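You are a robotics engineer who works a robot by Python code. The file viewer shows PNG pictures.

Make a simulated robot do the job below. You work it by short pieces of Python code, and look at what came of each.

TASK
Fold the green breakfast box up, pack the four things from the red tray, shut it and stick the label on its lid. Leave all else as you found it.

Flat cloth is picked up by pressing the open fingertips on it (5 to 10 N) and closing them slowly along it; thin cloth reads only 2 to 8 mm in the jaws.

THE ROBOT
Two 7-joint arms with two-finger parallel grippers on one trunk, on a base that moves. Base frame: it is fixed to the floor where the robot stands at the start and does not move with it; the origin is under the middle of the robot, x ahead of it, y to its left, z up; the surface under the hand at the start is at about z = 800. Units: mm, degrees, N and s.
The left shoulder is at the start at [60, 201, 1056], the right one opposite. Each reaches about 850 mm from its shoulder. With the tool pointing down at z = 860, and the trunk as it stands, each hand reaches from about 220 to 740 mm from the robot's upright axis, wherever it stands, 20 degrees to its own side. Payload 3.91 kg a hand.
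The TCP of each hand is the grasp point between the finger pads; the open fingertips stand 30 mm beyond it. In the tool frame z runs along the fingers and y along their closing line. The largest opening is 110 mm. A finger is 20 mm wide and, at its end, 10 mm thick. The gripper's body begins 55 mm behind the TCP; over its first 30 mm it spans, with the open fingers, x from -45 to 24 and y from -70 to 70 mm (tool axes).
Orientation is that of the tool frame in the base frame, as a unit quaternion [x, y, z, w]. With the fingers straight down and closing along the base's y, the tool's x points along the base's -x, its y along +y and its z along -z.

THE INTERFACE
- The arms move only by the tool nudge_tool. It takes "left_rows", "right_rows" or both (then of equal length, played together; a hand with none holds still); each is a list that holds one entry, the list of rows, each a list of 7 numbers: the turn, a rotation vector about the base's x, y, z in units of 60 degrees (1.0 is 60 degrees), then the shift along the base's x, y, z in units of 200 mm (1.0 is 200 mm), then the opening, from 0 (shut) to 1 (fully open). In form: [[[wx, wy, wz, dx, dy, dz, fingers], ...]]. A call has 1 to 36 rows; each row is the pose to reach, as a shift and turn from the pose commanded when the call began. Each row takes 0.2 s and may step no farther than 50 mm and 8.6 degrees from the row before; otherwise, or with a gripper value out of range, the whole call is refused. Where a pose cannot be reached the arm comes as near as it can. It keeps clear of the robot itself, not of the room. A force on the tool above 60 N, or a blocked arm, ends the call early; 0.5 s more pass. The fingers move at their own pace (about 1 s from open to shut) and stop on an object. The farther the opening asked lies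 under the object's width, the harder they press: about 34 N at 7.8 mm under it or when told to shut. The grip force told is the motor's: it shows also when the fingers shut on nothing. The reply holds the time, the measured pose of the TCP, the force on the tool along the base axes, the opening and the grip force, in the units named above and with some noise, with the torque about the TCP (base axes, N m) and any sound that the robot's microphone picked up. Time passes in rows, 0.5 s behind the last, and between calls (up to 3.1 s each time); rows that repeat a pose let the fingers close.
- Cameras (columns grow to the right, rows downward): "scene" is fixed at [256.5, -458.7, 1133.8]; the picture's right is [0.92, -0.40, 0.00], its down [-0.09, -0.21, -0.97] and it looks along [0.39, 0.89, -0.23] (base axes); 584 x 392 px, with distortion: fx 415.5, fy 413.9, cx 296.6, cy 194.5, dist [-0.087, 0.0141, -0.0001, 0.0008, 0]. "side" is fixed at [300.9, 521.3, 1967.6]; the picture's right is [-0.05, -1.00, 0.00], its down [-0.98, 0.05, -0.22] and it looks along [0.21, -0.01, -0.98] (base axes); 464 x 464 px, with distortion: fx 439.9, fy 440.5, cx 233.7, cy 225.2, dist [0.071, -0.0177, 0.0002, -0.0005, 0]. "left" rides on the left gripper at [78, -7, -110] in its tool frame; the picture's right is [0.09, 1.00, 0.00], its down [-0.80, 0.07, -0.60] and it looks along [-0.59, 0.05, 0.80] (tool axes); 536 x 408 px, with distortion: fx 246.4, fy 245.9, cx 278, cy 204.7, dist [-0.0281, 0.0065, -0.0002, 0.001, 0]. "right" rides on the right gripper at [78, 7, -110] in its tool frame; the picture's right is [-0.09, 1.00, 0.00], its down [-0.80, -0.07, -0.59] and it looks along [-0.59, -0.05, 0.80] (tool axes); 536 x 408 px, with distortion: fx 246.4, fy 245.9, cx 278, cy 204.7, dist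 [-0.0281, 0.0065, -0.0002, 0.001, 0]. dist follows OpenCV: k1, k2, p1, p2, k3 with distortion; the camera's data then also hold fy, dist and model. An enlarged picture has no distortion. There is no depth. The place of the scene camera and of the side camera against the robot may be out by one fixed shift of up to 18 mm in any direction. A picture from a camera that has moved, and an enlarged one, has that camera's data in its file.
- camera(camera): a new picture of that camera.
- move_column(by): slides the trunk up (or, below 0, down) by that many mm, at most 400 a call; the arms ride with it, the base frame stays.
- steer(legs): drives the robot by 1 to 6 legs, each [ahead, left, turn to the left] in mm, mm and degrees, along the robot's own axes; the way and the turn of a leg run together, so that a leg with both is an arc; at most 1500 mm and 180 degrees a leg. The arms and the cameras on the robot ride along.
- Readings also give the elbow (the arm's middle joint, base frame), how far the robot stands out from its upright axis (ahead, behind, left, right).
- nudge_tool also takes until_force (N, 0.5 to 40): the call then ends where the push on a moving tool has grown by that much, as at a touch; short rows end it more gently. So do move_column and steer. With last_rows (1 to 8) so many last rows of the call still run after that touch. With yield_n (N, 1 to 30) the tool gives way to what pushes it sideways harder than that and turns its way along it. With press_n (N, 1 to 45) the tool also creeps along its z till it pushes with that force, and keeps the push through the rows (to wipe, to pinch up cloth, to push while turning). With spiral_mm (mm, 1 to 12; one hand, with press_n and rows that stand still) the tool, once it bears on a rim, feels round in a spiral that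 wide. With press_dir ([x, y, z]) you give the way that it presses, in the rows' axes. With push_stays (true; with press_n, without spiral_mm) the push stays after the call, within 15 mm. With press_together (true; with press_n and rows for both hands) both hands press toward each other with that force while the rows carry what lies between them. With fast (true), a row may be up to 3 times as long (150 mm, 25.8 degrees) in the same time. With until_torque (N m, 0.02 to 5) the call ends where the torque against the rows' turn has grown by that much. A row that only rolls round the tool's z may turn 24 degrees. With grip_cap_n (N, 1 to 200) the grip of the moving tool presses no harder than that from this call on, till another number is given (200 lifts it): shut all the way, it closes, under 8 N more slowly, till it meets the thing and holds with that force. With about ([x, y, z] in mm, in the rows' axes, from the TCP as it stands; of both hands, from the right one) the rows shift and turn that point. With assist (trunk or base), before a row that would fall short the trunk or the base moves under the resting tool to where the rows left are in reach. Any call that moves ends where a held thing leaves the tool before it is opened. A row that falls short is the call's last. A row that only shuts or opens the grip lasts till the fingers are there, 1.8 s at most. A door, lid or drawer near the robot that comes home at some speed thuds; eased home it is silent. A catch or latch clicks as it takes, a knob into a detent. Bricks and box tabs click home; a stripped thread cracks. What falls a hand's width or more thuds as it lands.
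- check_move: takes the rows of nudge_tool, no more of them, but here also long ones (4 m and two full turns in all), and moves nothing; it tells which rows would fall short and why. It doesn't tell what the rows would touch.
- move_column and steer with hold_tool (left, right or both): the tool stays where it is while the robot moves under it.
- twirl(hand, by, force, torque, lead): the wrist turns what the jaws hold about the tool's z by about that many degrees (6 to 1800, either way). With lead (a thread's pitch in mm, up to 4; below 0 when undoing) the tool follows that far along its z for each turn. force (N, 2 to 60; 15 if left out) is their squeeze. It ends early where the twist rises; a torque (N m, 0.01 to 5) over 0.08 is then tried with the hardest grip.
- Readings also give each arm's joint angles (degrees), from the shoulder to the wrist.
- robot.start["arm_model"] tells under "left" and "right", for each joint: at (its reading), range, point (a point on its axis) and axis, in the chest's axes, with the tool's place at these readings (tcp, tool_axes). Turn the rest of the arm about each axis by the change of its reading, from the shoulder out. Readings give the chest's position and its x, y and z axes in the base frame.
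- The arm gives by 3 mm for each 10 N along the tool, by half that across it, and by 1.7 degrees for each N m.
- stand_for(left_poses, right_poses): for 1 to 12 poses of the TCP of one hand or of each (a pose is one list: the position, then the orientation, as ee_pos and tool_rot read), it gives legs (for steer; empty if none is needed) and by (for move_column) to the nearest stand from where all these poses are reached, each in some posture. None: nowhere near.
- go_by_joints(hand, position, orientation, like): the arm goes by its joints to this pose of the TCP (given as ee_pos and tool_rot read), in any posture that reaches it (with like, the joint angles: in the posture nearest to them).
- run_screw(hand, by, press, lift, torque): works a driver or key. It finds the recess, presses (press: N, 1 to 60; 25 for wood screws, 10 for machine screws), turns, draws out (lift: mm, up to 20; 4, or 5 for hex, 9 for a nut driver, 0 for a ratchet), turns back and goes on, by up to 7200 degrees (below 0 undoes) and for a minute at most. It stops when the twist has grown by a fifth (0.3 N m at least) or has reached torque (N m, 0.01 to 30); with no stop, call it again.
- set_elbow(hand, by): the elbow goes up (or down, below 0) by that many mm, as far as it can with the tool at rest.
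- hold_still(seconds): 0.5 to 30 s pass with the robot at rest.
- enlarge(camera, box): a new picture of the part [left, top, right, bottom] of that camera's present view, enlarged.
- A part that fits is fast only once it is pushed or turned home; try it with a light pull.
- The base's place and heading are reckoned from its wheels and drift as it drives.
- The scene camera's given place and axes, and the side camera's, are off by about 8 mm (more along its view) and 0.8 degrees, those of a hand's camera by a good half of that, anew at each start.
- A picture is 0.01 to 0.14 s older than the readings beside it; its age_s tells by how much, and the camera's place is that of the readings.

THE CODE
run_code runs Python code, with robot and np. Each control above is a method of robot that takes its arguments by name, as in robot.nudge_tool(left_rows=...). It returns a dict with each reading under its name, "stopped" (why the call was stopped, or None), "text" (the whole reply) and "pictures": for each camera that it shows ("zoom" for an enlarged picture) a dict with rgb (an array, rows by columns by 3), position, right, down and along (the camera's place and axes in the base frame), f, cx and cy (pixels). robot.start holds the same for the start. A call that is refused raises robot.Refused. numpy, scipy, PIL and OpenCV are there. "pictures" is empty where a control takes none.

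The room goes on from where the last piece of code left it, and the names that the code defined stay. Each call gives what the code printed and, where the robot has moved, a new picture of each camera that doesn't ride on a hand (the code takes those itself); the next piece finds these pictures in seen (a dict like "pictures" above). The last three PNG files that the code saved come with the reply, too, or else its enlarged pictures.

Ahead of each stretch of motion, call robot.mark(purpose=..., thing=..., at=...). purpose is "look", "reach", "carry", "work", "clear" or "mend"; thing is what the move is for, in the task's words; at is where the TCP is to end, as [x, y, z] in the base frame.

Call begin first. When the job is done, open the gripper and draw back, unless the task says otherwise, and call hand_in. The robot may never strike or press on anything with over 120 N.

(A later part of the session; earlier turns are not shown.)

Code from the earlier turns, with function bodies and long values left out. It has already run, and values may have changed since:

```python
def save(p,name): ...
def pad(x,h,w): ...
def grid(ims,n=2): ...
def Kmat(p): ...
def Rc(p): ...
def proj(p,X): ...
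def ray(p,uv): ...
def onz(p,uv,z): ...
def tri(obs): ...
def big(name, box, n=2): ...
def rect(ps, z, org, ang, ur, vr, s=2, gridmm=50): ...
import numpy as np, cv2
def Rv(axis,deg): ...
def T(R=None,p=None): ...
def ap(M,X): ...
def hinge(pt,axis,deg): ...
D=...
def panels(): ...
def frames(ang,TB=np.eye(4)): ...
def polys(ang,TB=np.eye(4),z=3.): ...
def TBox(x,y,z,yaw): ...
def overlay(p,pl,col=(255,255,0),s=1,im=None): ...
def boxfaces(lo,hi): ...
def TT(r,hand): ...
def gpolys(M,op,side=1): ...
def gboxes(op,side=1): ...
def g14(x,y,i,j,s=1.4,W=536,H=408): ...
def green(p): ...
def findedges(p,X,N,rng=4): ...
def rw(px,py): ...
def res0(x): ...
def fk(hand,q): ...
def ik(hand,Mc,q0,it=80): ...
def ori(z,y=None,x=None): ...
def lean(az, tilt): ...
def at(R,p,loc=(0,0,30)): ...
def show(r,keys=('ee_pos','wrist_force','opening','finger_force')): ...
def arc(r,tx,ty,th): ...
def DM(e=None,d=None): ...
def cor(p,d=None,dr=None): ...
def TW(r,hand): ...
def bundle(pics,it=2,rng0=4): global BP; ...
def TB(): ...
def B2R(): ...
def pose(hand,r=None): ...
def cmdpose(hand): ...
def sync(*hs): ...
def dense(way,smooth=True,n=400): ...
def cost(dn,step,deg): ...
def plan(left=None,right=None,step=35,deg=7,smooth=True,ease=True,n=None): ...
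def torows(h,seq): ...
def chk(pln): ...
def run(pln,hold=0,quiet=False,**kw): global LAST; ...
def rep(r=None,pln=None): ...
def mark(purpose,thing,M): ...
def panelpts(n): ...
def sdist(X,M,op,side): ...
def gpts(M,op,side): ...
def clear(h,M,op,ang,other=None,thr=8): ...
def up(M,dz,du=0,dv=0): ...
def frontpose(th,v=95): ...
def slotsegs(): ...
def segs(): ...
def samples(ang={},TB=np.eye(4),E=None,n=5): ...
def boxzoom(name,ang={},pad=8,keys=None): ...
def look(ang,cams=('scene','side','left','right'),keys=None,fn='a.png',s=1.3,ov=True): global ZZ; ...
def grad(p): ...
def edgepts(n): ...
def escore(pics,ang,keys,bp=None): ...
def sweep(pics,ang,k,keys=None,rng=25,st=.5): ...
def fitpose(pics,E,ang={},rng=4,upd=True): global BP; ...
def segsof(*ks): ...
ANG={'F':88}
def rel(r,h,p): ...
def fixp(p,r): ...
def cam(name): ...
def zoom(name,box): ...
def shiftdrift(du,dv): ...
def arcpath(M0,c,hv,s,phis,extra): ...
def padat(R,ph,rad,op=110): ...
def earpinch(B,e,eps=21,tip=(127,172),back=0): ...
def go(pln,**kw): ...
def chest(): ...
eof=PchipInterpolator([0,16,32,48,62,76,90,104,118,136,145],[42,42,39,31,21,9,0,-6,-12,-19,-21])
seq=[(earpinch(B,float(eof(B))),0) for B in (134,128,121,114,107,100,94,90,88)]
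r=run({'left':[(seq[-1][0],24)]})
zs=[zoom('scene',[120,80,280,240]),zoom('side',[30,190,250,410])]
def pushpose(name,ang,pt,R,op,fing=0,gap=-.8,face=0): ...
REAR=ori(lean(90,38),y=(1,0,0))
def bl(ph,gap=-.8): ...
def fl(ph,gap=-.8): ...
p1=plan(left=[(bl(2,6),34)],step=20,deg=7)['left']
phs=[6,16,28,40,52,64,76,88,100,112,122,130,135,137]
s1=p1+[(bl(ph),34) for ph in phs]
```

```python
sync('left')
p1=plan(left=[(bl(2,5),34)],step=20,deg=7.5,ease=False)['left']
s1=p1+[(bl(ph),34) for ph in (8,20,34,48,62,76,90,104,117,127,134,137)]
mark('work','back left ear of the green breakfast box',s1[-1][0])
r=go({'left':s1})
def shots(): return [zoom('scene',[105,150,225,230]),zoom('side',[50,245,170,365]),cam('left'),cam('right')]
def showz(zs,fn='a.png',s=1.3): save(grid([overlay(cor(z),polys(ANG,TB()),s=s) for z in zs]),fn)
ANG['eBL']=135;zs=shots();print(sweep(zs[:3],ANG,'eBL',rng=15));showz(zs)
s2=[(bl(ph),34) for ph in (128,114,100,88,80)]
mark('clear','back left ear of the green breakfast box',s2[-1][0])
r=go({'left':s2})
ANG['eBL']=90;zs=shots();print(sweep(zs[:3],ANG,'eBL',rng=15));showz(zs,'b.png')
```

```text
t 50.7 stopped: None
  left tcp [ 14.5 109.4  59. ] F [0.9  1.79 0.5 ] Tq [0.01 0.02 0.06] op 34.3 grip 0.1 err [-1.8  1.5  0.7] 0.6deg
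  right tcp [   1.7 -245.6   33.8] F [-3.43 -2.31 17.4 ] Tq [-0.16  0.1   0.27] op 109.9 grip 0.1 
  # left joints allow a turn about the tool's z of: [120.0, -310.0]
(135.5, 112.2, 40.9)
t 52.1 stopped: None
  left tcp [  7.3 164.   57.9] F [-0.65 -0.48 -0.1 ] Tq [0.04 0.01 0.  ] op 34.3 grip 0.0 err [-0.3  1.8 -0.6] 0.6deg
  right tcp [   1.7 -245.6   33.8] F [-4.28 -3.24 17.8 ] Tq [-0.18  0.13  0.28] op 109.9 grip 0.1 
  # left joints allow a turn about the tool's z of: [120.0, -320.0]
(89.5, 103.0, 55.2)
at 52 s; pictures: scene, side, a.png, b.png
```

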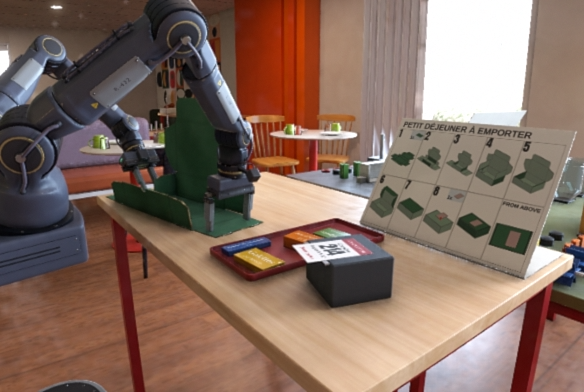

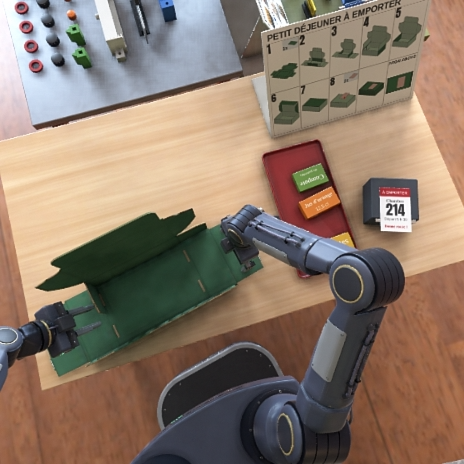

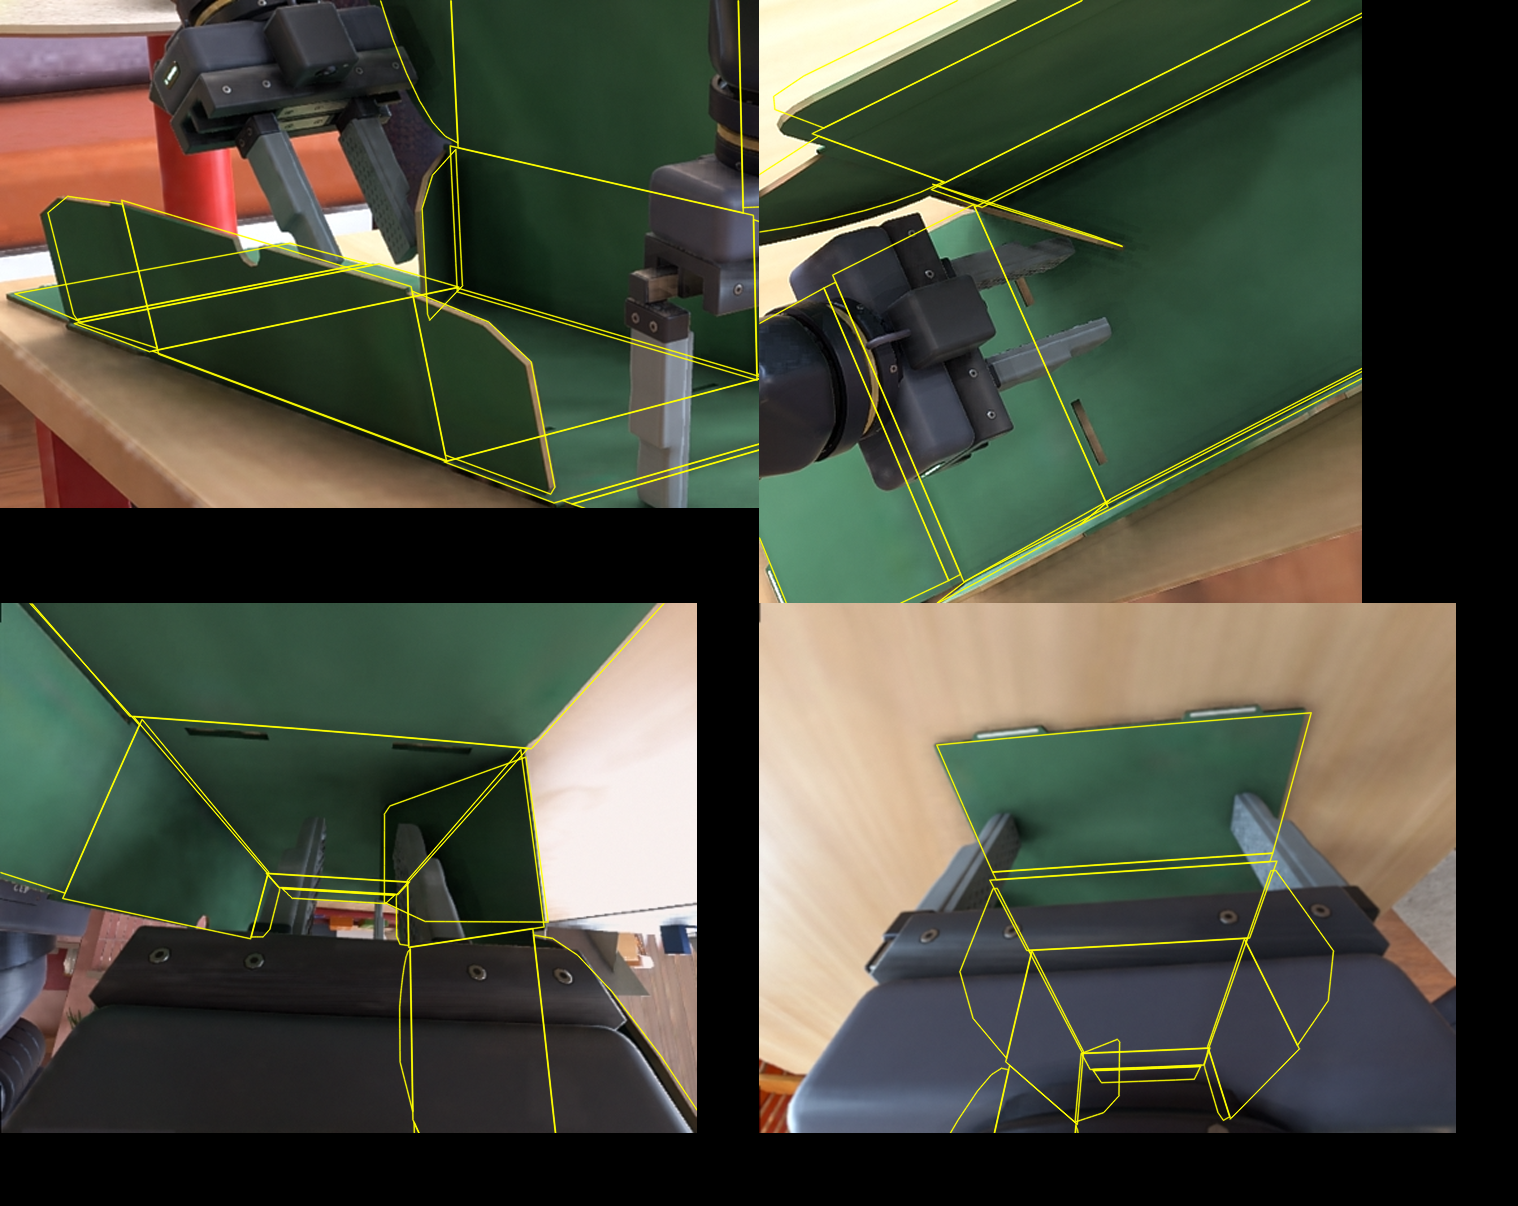

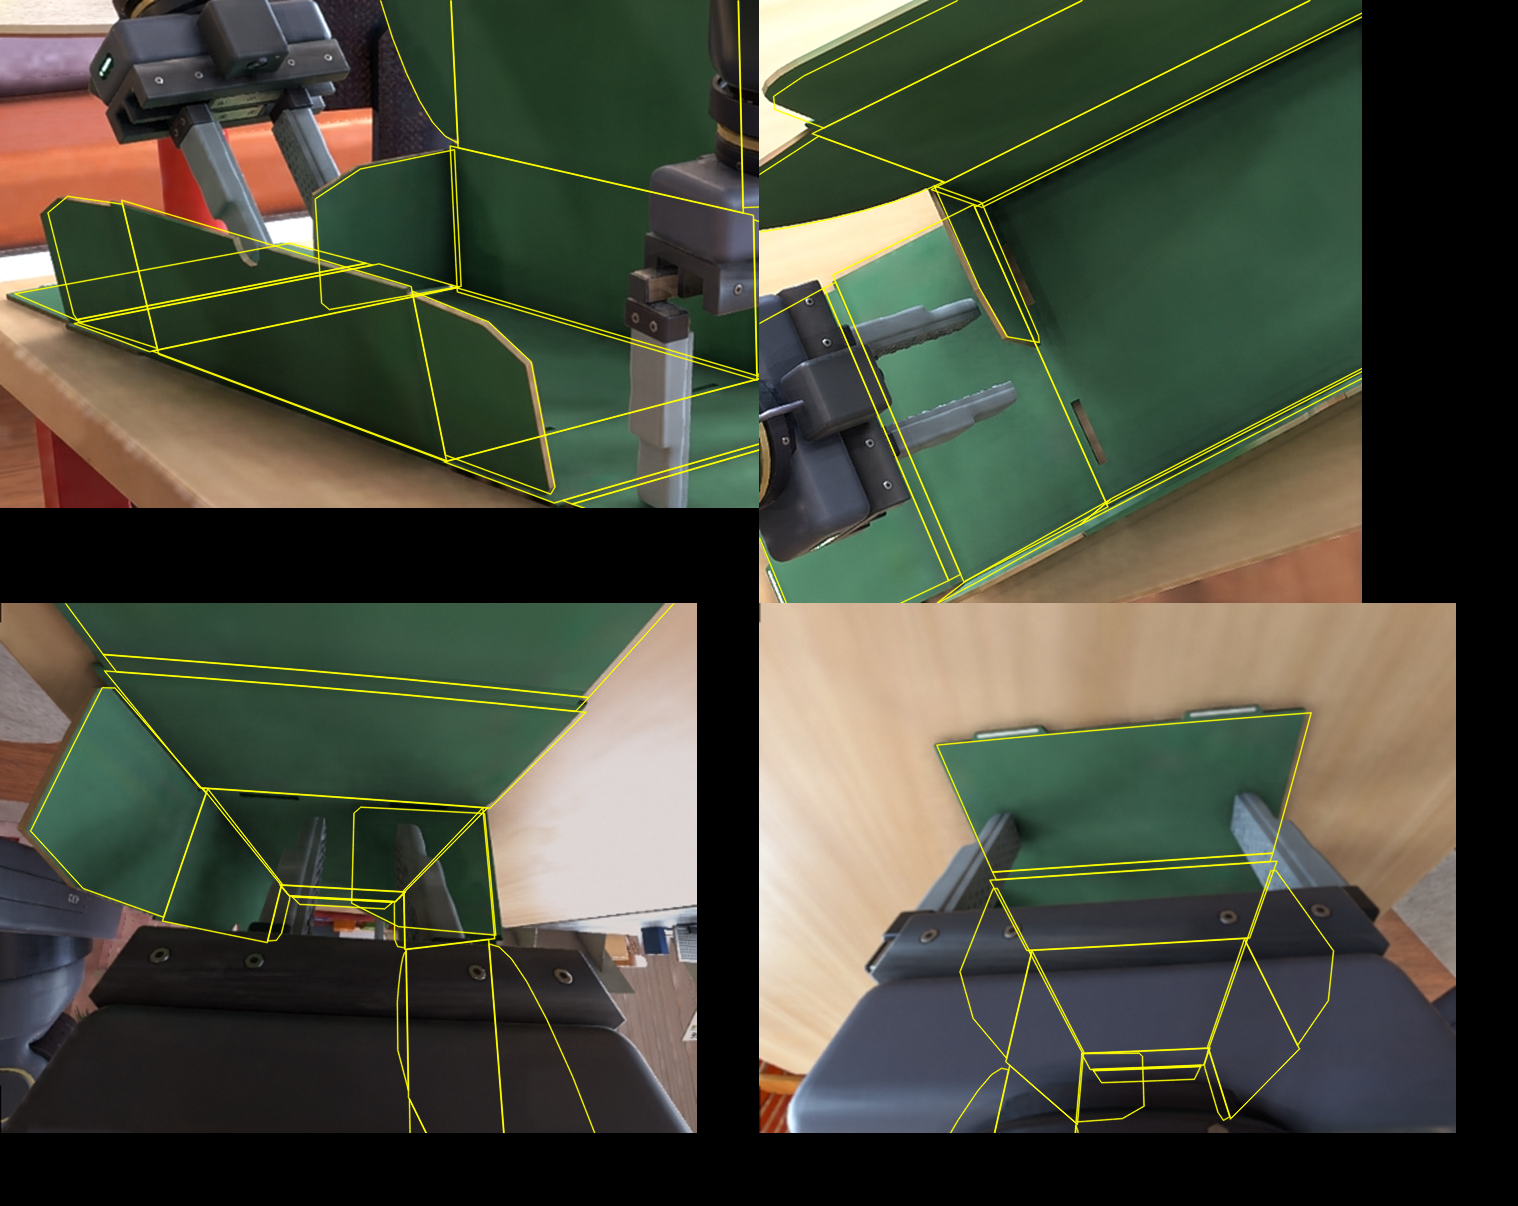

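```python
fitpose(big('side',[20,200,290,400],3),segsof('slot','IL','IR'))
sync('left')
ANG.update(eBL=89.5,eFL=-2)
way=[(at(REAR,(-25,212,44)),12),(at(REAR,(-80,226,46)),0),(at(REAR,(-114,212,40)),0),(fl(-2,9),0)]
p1=plan(left=way,step=24)['left']
for M,o in p1: print(M[:3,3].round(0),clear('left',M,o,ANG))
s1=p1+[(fl(ph),0) for ph in (4,18,33,48,62,76,90,104,117,127,135,139)]
mark('work','front left ear of the green breakfast box',s1[-1][0])
print(chk({'left':s1}))
```

```text
pose [403.94 734.14 799.49  25.07] moved [-1.7  0.   0. ] 0.53 n 121 med 0.27
[  9. 175.  60.] []
[  2. 197.  63.] []
[-10. 217.  66.] []
[-27. 232.  68.] []
[-49. 240.  69.] []
[-71. 244.  70.] []
[-94. 242.  69.] []
[-114.  232.   64.] []
[-113.  210.   57.] ['eFL/f+tip 7.1', 'eFL/f+mid 3.0']
[-110.  199.   54.] ['eFL/f+tip 5.8', 'eFL/f+mid 0.5']
every row is in reach
at 52 s; pictures: scene, side, 369_zoom.png, 370_zoom.png, 371_zoom.png
```

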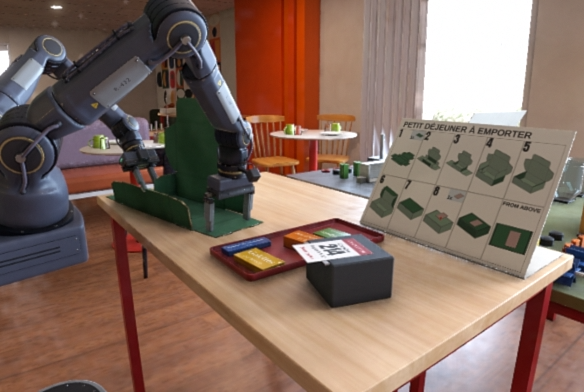

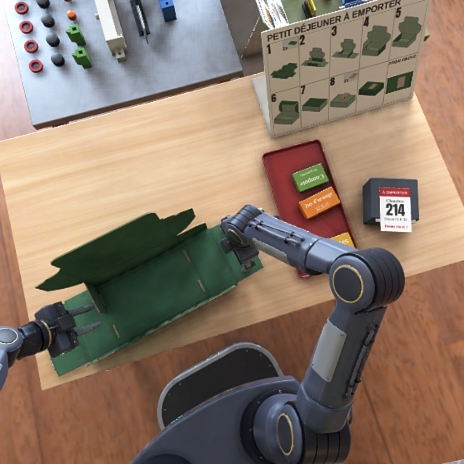

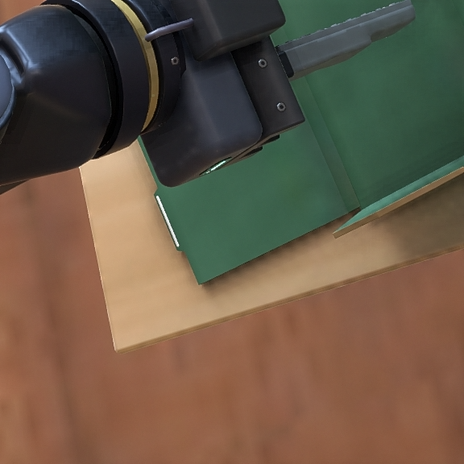

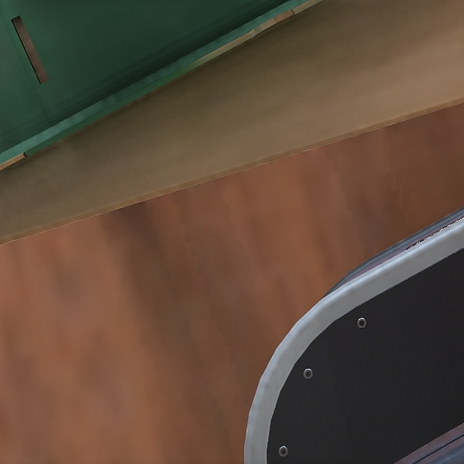

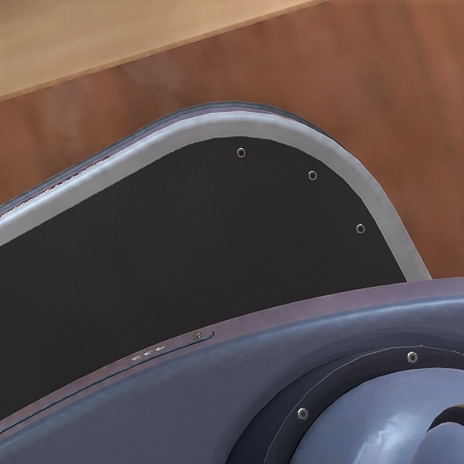

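```python
way=[(at(REAR,(-25,212,44)),12),(at(REAR,(-80,226,46)),0),(at(REAR,(-118,212,40)),0),(fl(-2,13),0)]
s1=plan(left=way,step=24)['left']+[(fl(ph,g),0) for ph,g in ((2,3),(16,1),(32,-.8),(48,-.8),(62,-.8),(76,-.8),(90,-.8),(104,-.8),(117,-.8),(127,-.8),(135,-.8),(139,-.8))]
mark('work','front left ear of the green breakfast box',s1[-1][0])
r=go({'left':s1})
ANG['eFL']=137;zs=shots();print(sweep(zs[:3],ANG,'F',['F','eFR'],rng=8),sweep(zs[:3],ANG,'eFL',rng=15));showz(zs)
s2=[(fl(ph),0) for ph in (130,115,100,87,78)]
mark('clear','front left ear of the green breakfast box',s2[-1][0])
r=go({'left':s2})
fitpose(big('side',[20,200,290,400],3),segsof('slot','IL','IR'))
ANG['eFL']=90;zs=shots();print(sweep(zs[:3],ANG,'F',['F','eFR'],rng=8),sweep(zs[:3],ANG,'eFL',rng=15),sweep(zs[:3],ANG,'B',['B','fL','tuck','eBL'],rng=8),sweep(zs[:3],ANG,'eBL',rng=15));showz(zs,'b.png')
```

```text
t 56.9 stopped: None
  left tcp [-40.6 110.7  64.7] F [0.82 8.09 1.3 ] Tq [ 0.1  -0.04 -0.01] op 0.0 grip 23.3 err [0.3 2.3 1.8] 0.3deg
  right tcp [   1.  -245.1   34.3] F [-2.45 -3.94 16.5 ] Tq [-0.19  0.19  0.11] op 109.9 grip 0.0 
  # left joints allow a turn about the tool's z of: [130.0, -320.0]
(84.5, 286.3, 137.9) (138.5, 96.1, 50.5)
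t 58.3 stopped: None
  left tcp [-35.6 163.5  63.1] F [-0.41 -1.13  0.2 ] Tq [-0.01  0.   -0.02] op 0.0 grip 23.7 err [-2.5 -1.8  1. ] 0.3deg
  right tcp [   1.  -245.2   34.3] F [-1.42 -2.87 17.1 ] Tq [-0.19  0.17  0.15] op 109.9 grip 0.0 
  # left joints allow a turn about the tool's z of: [120.0, -320.0]
pose [405.94 734.69 799.49  24.81] moved [ 2.  -0.3  0. ] -0.26 n 117 med 0.25
(80.5, 268.3, 146.7) (94.0, 100.5, 47.6) (87.0, 206.4, 85.8) (90.5, 119.0, 61.5)
at 58 s; pictures: scene, side, a.png, b.png
```

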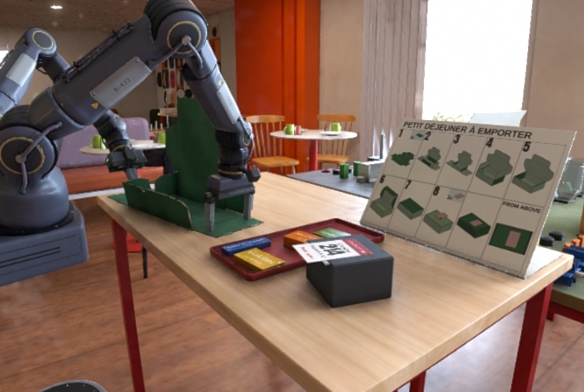

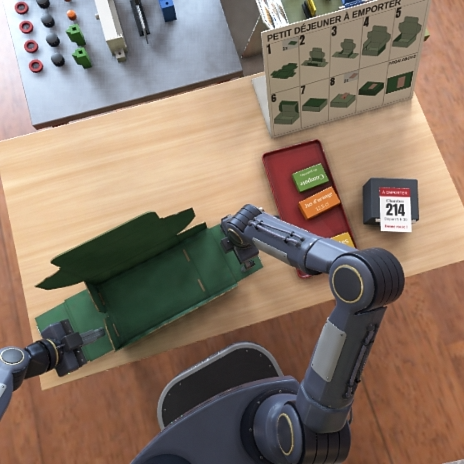

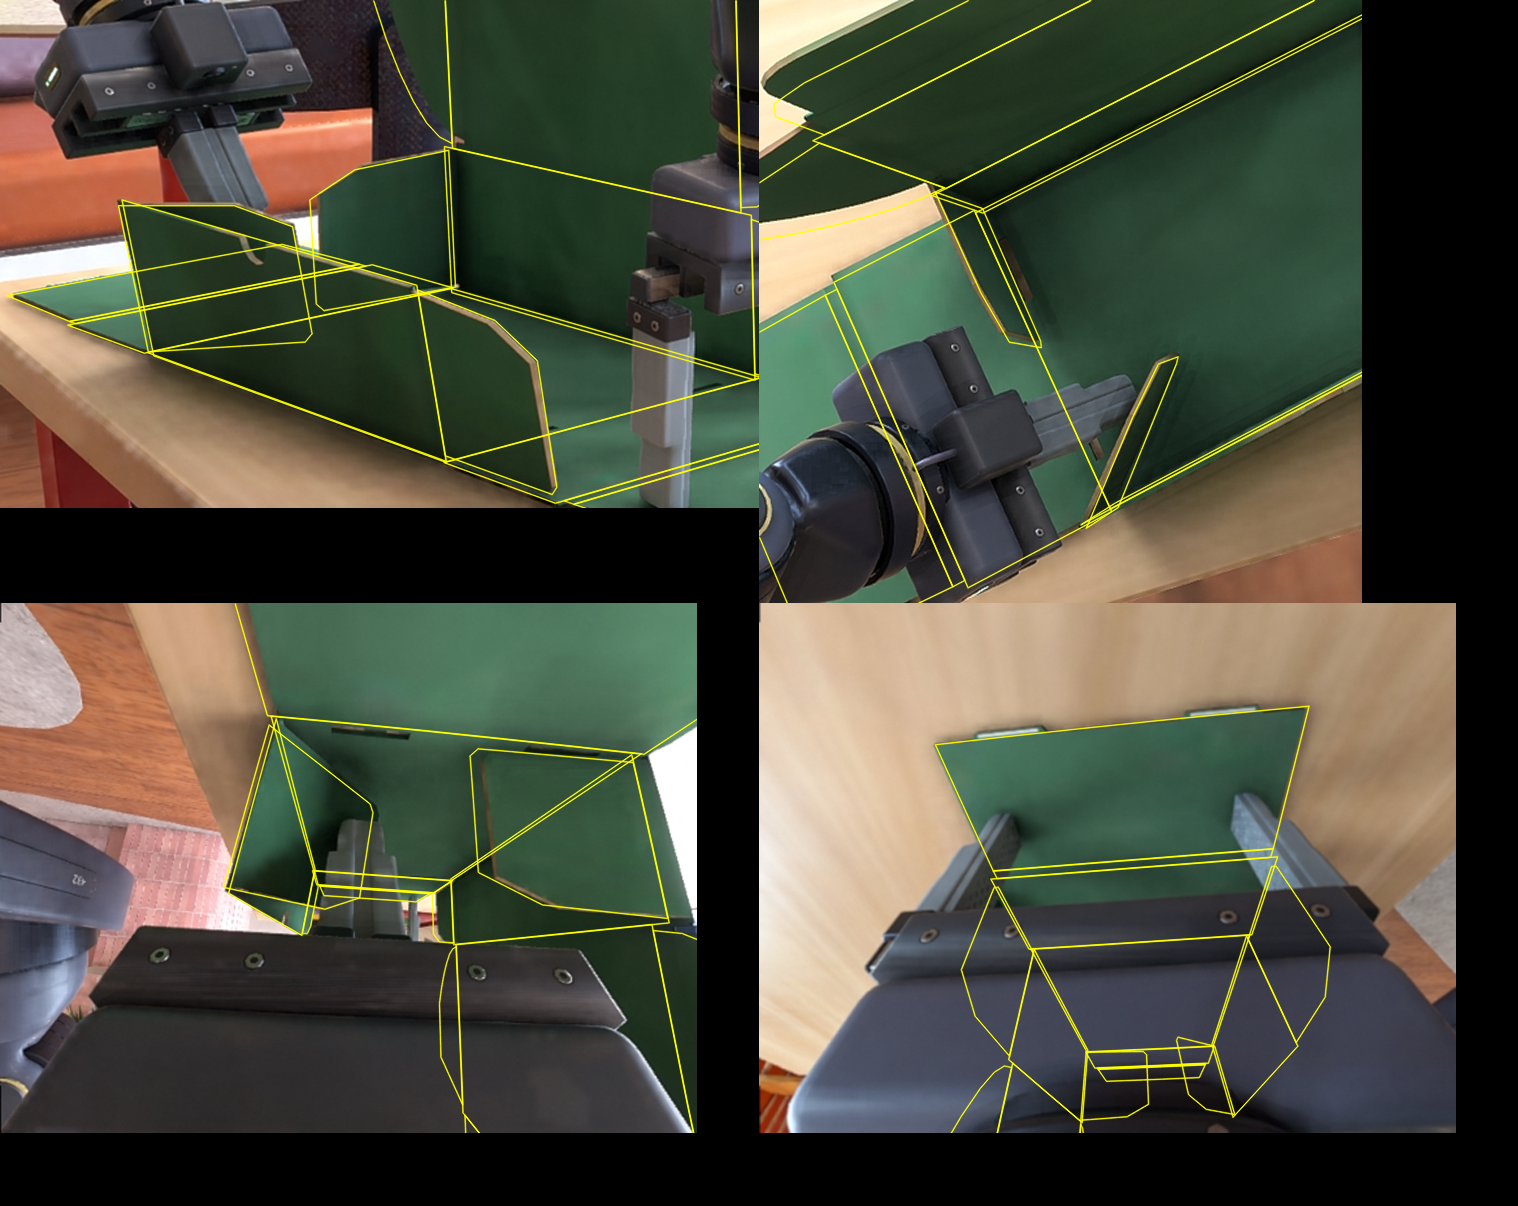

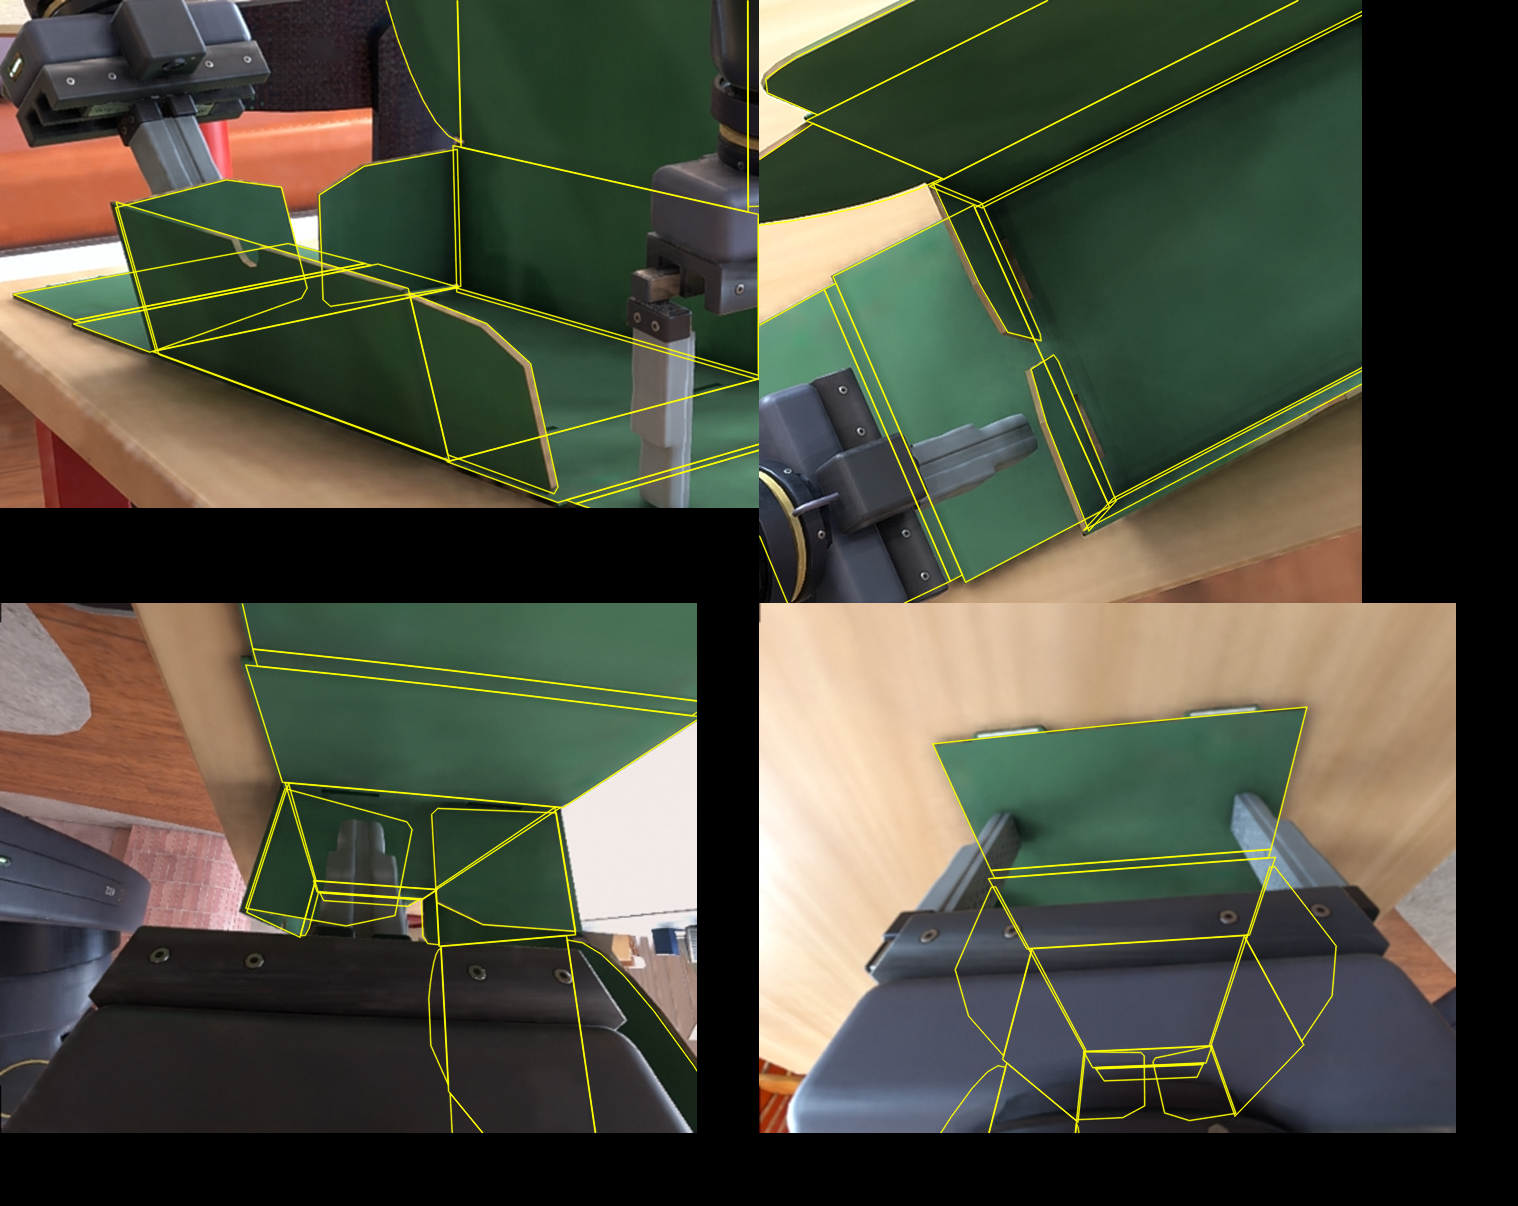

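```python
sync('left')
HOLD=at(ori(lean(270,15),x=(0,-1,0)),(0,-72,3),(10,0,30))
RE=ori(lean(90,3),x=(-1,0,0));W=84
E0=at(RE,(0,D['s3']+5,0.5),(0,W/2,30))
L_=cmdpose('left');R_=cmdpose('right')
pln=plan(left=[(up(L_,8,3,22),15),(up(E0,30,-4,3),W),up(E0,7)],right=[up(R_,15),(up(HOLD,24,0,-50),84),up(HOLD,13)],step=38,deg=7.8)
for (a,oa),(b,ob) in list(zip(pln['left'],pln['right'])): print(a[:3,3].round(0),b[:3,3].round(0),clear('left',a,oa,ANG,(b,ob)),clear('right',b,ob,ANG))
print(chk(pln))
```

```text
[-36. 180.  70.] [  -0. -245.   41.] [] ['IR/f+tip 6.9', 'IR/f-tip 7.1']
[-33. 193.  71.] [  -0. -242.   52.] [] []
[-31. 203.  71.] [  -0. -228.   54.] [] []
[-29. 212.  71.] [  -0. -214.   56.] [] []
[-26. 220.  71.] [  -0. -201.   57.] [] []
[-24. 227.  70.] [  -0. -187.   57.] [] []
[-22. 234.  70.] [  -0. -173.   58.] [] []
[-20. 239.  69.] [  -0. -159.   58.] [] []
[-17. 244.  69.] [  -0. -145.   58.] [] []
[-15. 249.  68.] [  -0. -131.   59.] [] []
[-12. 252.  67.] [  -0. -117.   59.] [] []
[ -9. 254.  66.] [  -0. -103.   57.] [] []
[ -7. 256.  64.] [ -0. -90.  53.] [] []
[ -3. 255.  57.] [ -0. -77.  50.] [] []
[ -0. 253.  40.] [ -0. -70.  48.] ['IL/f+tip 6.8', 'table 7.0'] []
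every row is in reach
at 58 s; pictures: scene, side
```

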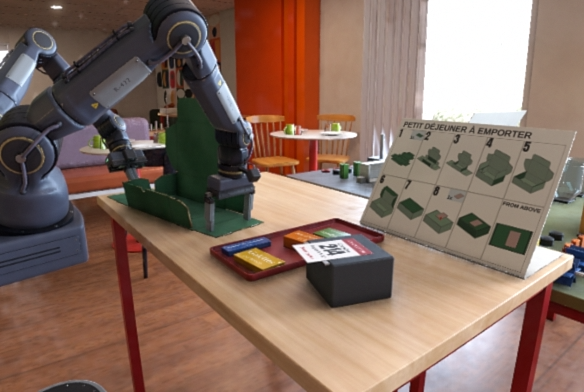

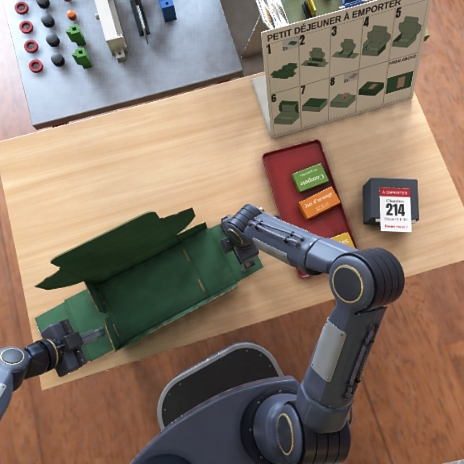

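```python
mark('reach','left side wall of the green breakfast box',pln['left'][-1][0])
r=go(pln);sync('left','right')
mark('work','green breakfast box',HOLD)
r=run({'right':[(up(HOLD,1.5),84)]*5},press_n=22,press_dir=[0,0,-1],push_stays=True)
fitpose(big('side',[20,200,290,400],3),segsof('slot','IL','IR'))
fitpose(big('left',[0,0,536,240],3),segsof('slot','IL'),upd=False)
fitpose(big('right',[0,0,536,240],3),segsof('slot','IR'),upd=False)
zs=[zoom('scene',[90,160,160,215]),zoom('left',[290,100,430,220]),cam('left'),cam('right')];showz(zs)
print(ap(pose('left'),[0,W/2,30]))
```

```text
t 61.9 stopped: None
  left tcp [  1.3 253.5  37.8] F [0.2  0.68 0.2 ] Tq [0.   0.   0.01] op 83.7 grip 0.0 err [ 1.3  0.5 -1.8] 0.2deg
  right tcp [  1.1 -69.4  40.9] F [-0.33  0.48  0.8 ] Tq [ 0.05  0.01 -0.01] op 83.8 grip 0.0 err [ 1.1  0.7 -6.7] 0.5deg
  # left joints allow a turn about the tool's z of: [210.0, -230.0]
  # right joints allow a turn about the tool's z of: [300.0, -140.0]
t 63.1 stopped: None
  left tcp [  1.  253.5  37.5] F [ 0.27 -0.12 -0.1 ] Tq [ 0.02  0.   -0.01] op 83.7 grip 0.0 
  right tcp [  0.2 -69.6  35.1] F [-2.55 -0.06 22.2 ] Tq [-0.05  0.26 -0.01] op 83.9 grip 0.3 err [ 0.2  0.5 -1. ] 0.4deg
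  # right joints allow a turn about the tool's z of: [300.0, -140.0]
pose [405.9  735.29 799.49  24.73] moved [0.2 0.6 0. ] -0.08 n 87 med 0.19
pose [406.01 737.64 799.49  24.83] moved [1.1 2.1 0. ] 0.1 n 89 med 0.25
pose [405.81 736.07 799.49  25.32] moved [0.2 0.7 0. ] 0.6 n 71 med 1.42
[  0.49806959 293.36437512   5.47213841]
at 63 s; pictures: scene, side, a.png
```

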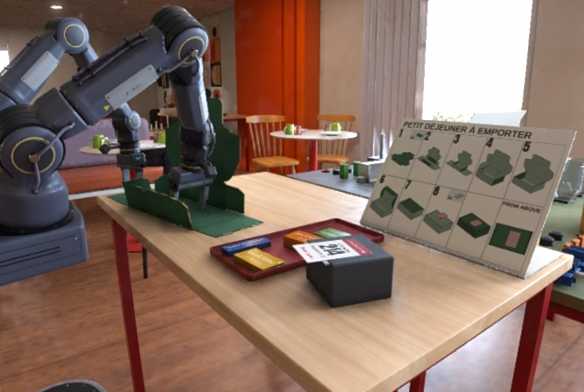

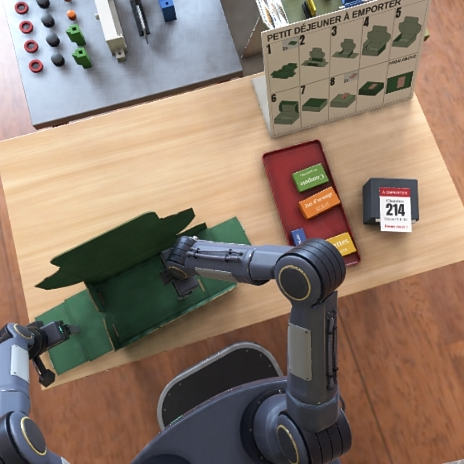

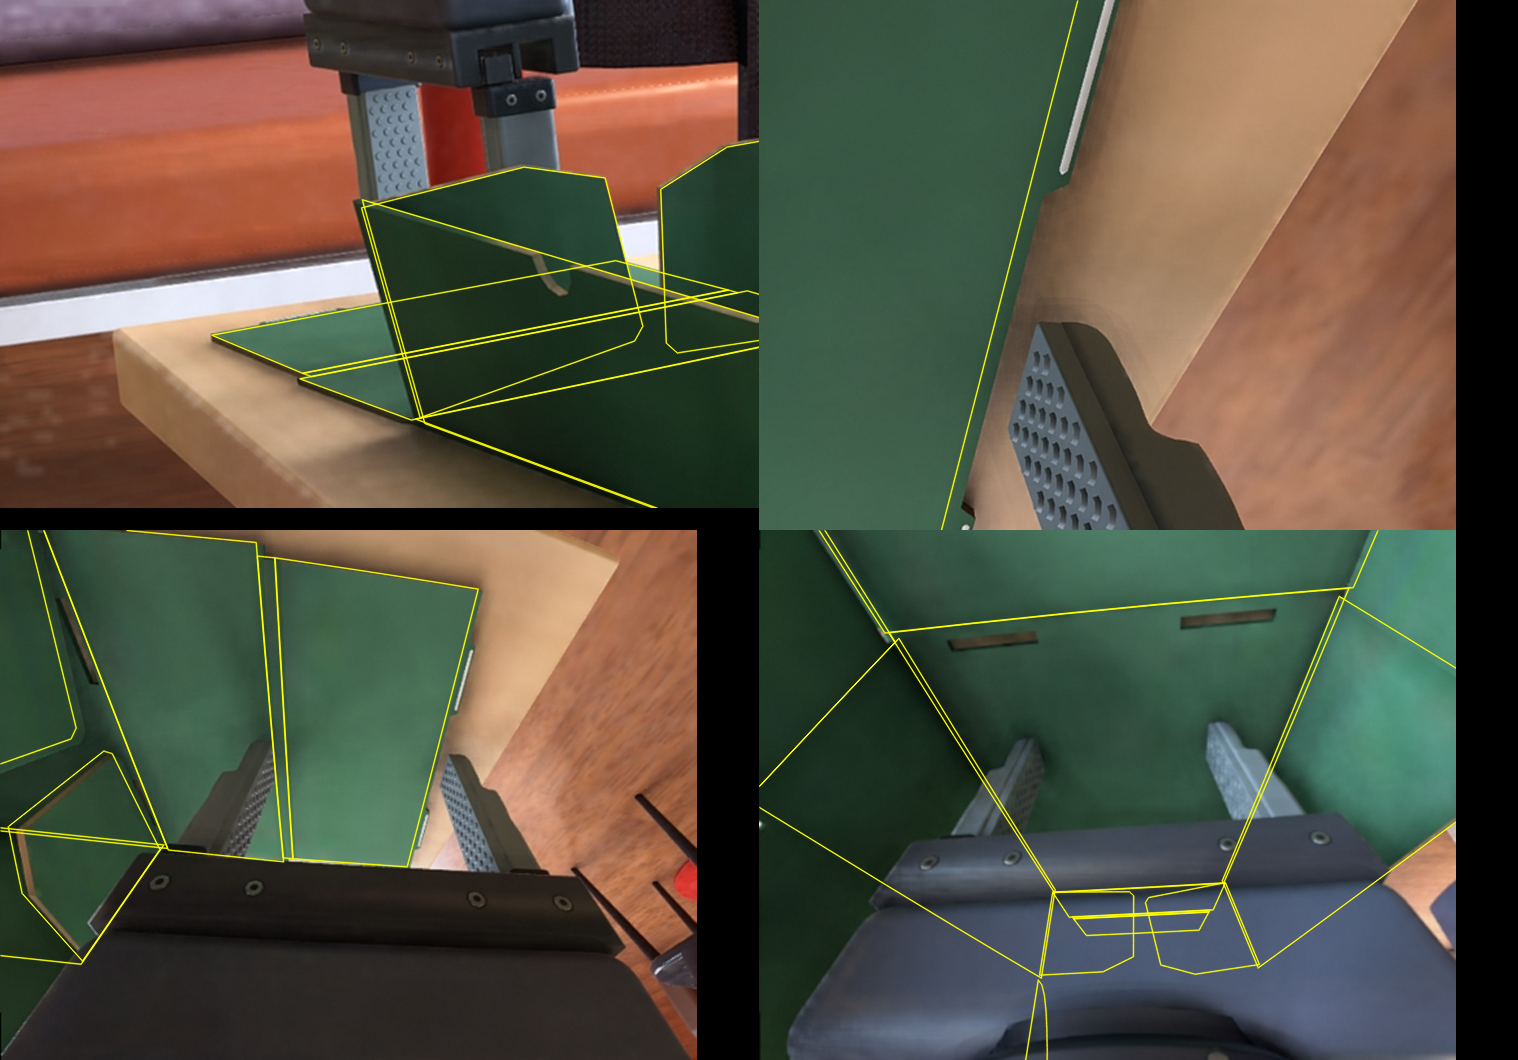

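```python
def SP(v,z,R=None,u=0): return at(RE if R is None else R,(u,v,z),(0,W/2,30))
mark('reach','left side wall of the green breakfast box',SP(288,0))
r=run({'left':[(SP(293.2,2),W),(SP(292.5,-.3),W),(SP(290,-.7),W),(SP(287.5,-.7),W)]},hold=2)
print(ap(pose('left'),[0,W/2,30]))
showz([zoom('left',[300,130,400,205])],s=1.5)
```

```text
t 64.4 stopped: None
  left tcp [  0.  249.5  31.5] F [0.13 5.2  1.1 ] Tq [ 0.19 -0.05 -0.06] op 84.7 grip 2.6 err [0.  2.3 0.1] 0.4deg
  right tcp [  0.2 -70.   35.1] F [-2.21 -1.75 21.6 ] Tq [-0.07  0.23 -0.01] op 83.9 grip 0.7 
  # left joints allow a turn about the tool's z of: [210.0, -230.0]
[ -0.29731629 289.98214462  -0.47761142]
at 64 s; pictures: scene, side, a.png
```

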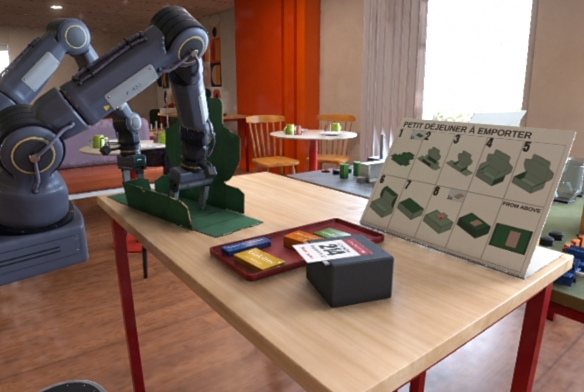

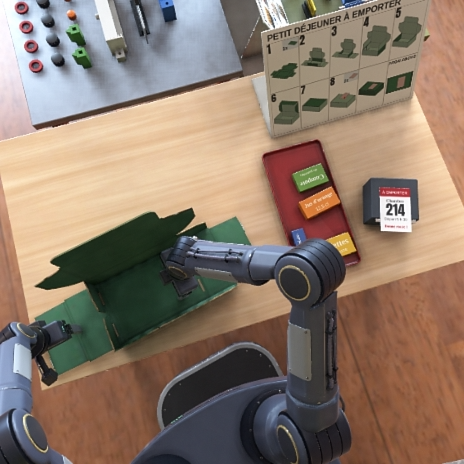

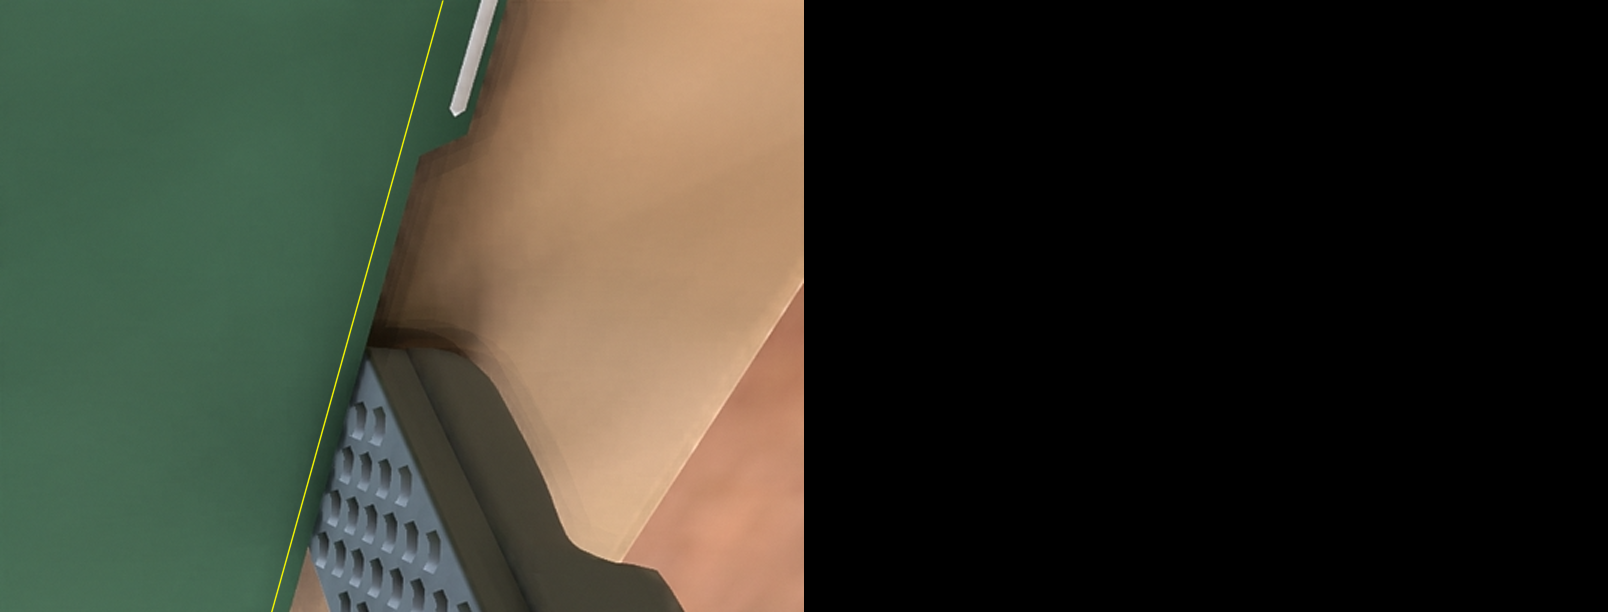

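```python
def sang(b,g,n='L'): return {'S'+n:b,'sp'+n:g/2,'I'+n:g/2}
dv=2.0
def liftpose(g,ex):
    c=ap(frames(sang(0,g))['IL'],[0,D['s3']-ex,-.7]);return SP(c[1]+dv,c[2])
gs=[(1.5,2.9),(5,3),(10,3),(16,3),(23,3.1),(30,3.2),(37,3.4),(44,3.6),(51,3.8),(58,4),(65,4),(71,4),(76,4),(79,4)]
seq=[(liftpose(*x),W) for x in gs]
print(clear('left',seq[-1][0],W,{**ANG,**sang(0,79)}))
mark('work','left side wall of the green breakfast box',seq[-1][0])
r=go({'left':seq},hold=1)
ANG.update(sang(0,79))
zs=[zoom('scene',[90,150,160,215]),zoom('side',[25,290,125,390]),cam('left')];print(sweep(zs,ANG,'IL',rng=40,st=1));showz(zs)
```

```text
['IL/f+tip 2.1']
t 67.6 stopped: None
  left tcp [ -0.8 190.4 109.7] F [-0.05 -0.85 -0.1 ] Tq [0.01 0.01 0.  ] op 83.5 grip 0.1 err [-0.8  1.9  1.8] 0.5deg
  right tcp [  0.1 -70.1  35.1] F [-2.03  0.36 21.4 ] Tq [-0.06  0.2  -0.01] op 83.9 grip 0.2 
  # left joints allow a turn about the tool's z of: [210.0, -220.0]
(5.5, 92.7, 29.5)
at 68 s; pictures: scene, side, a.png
```

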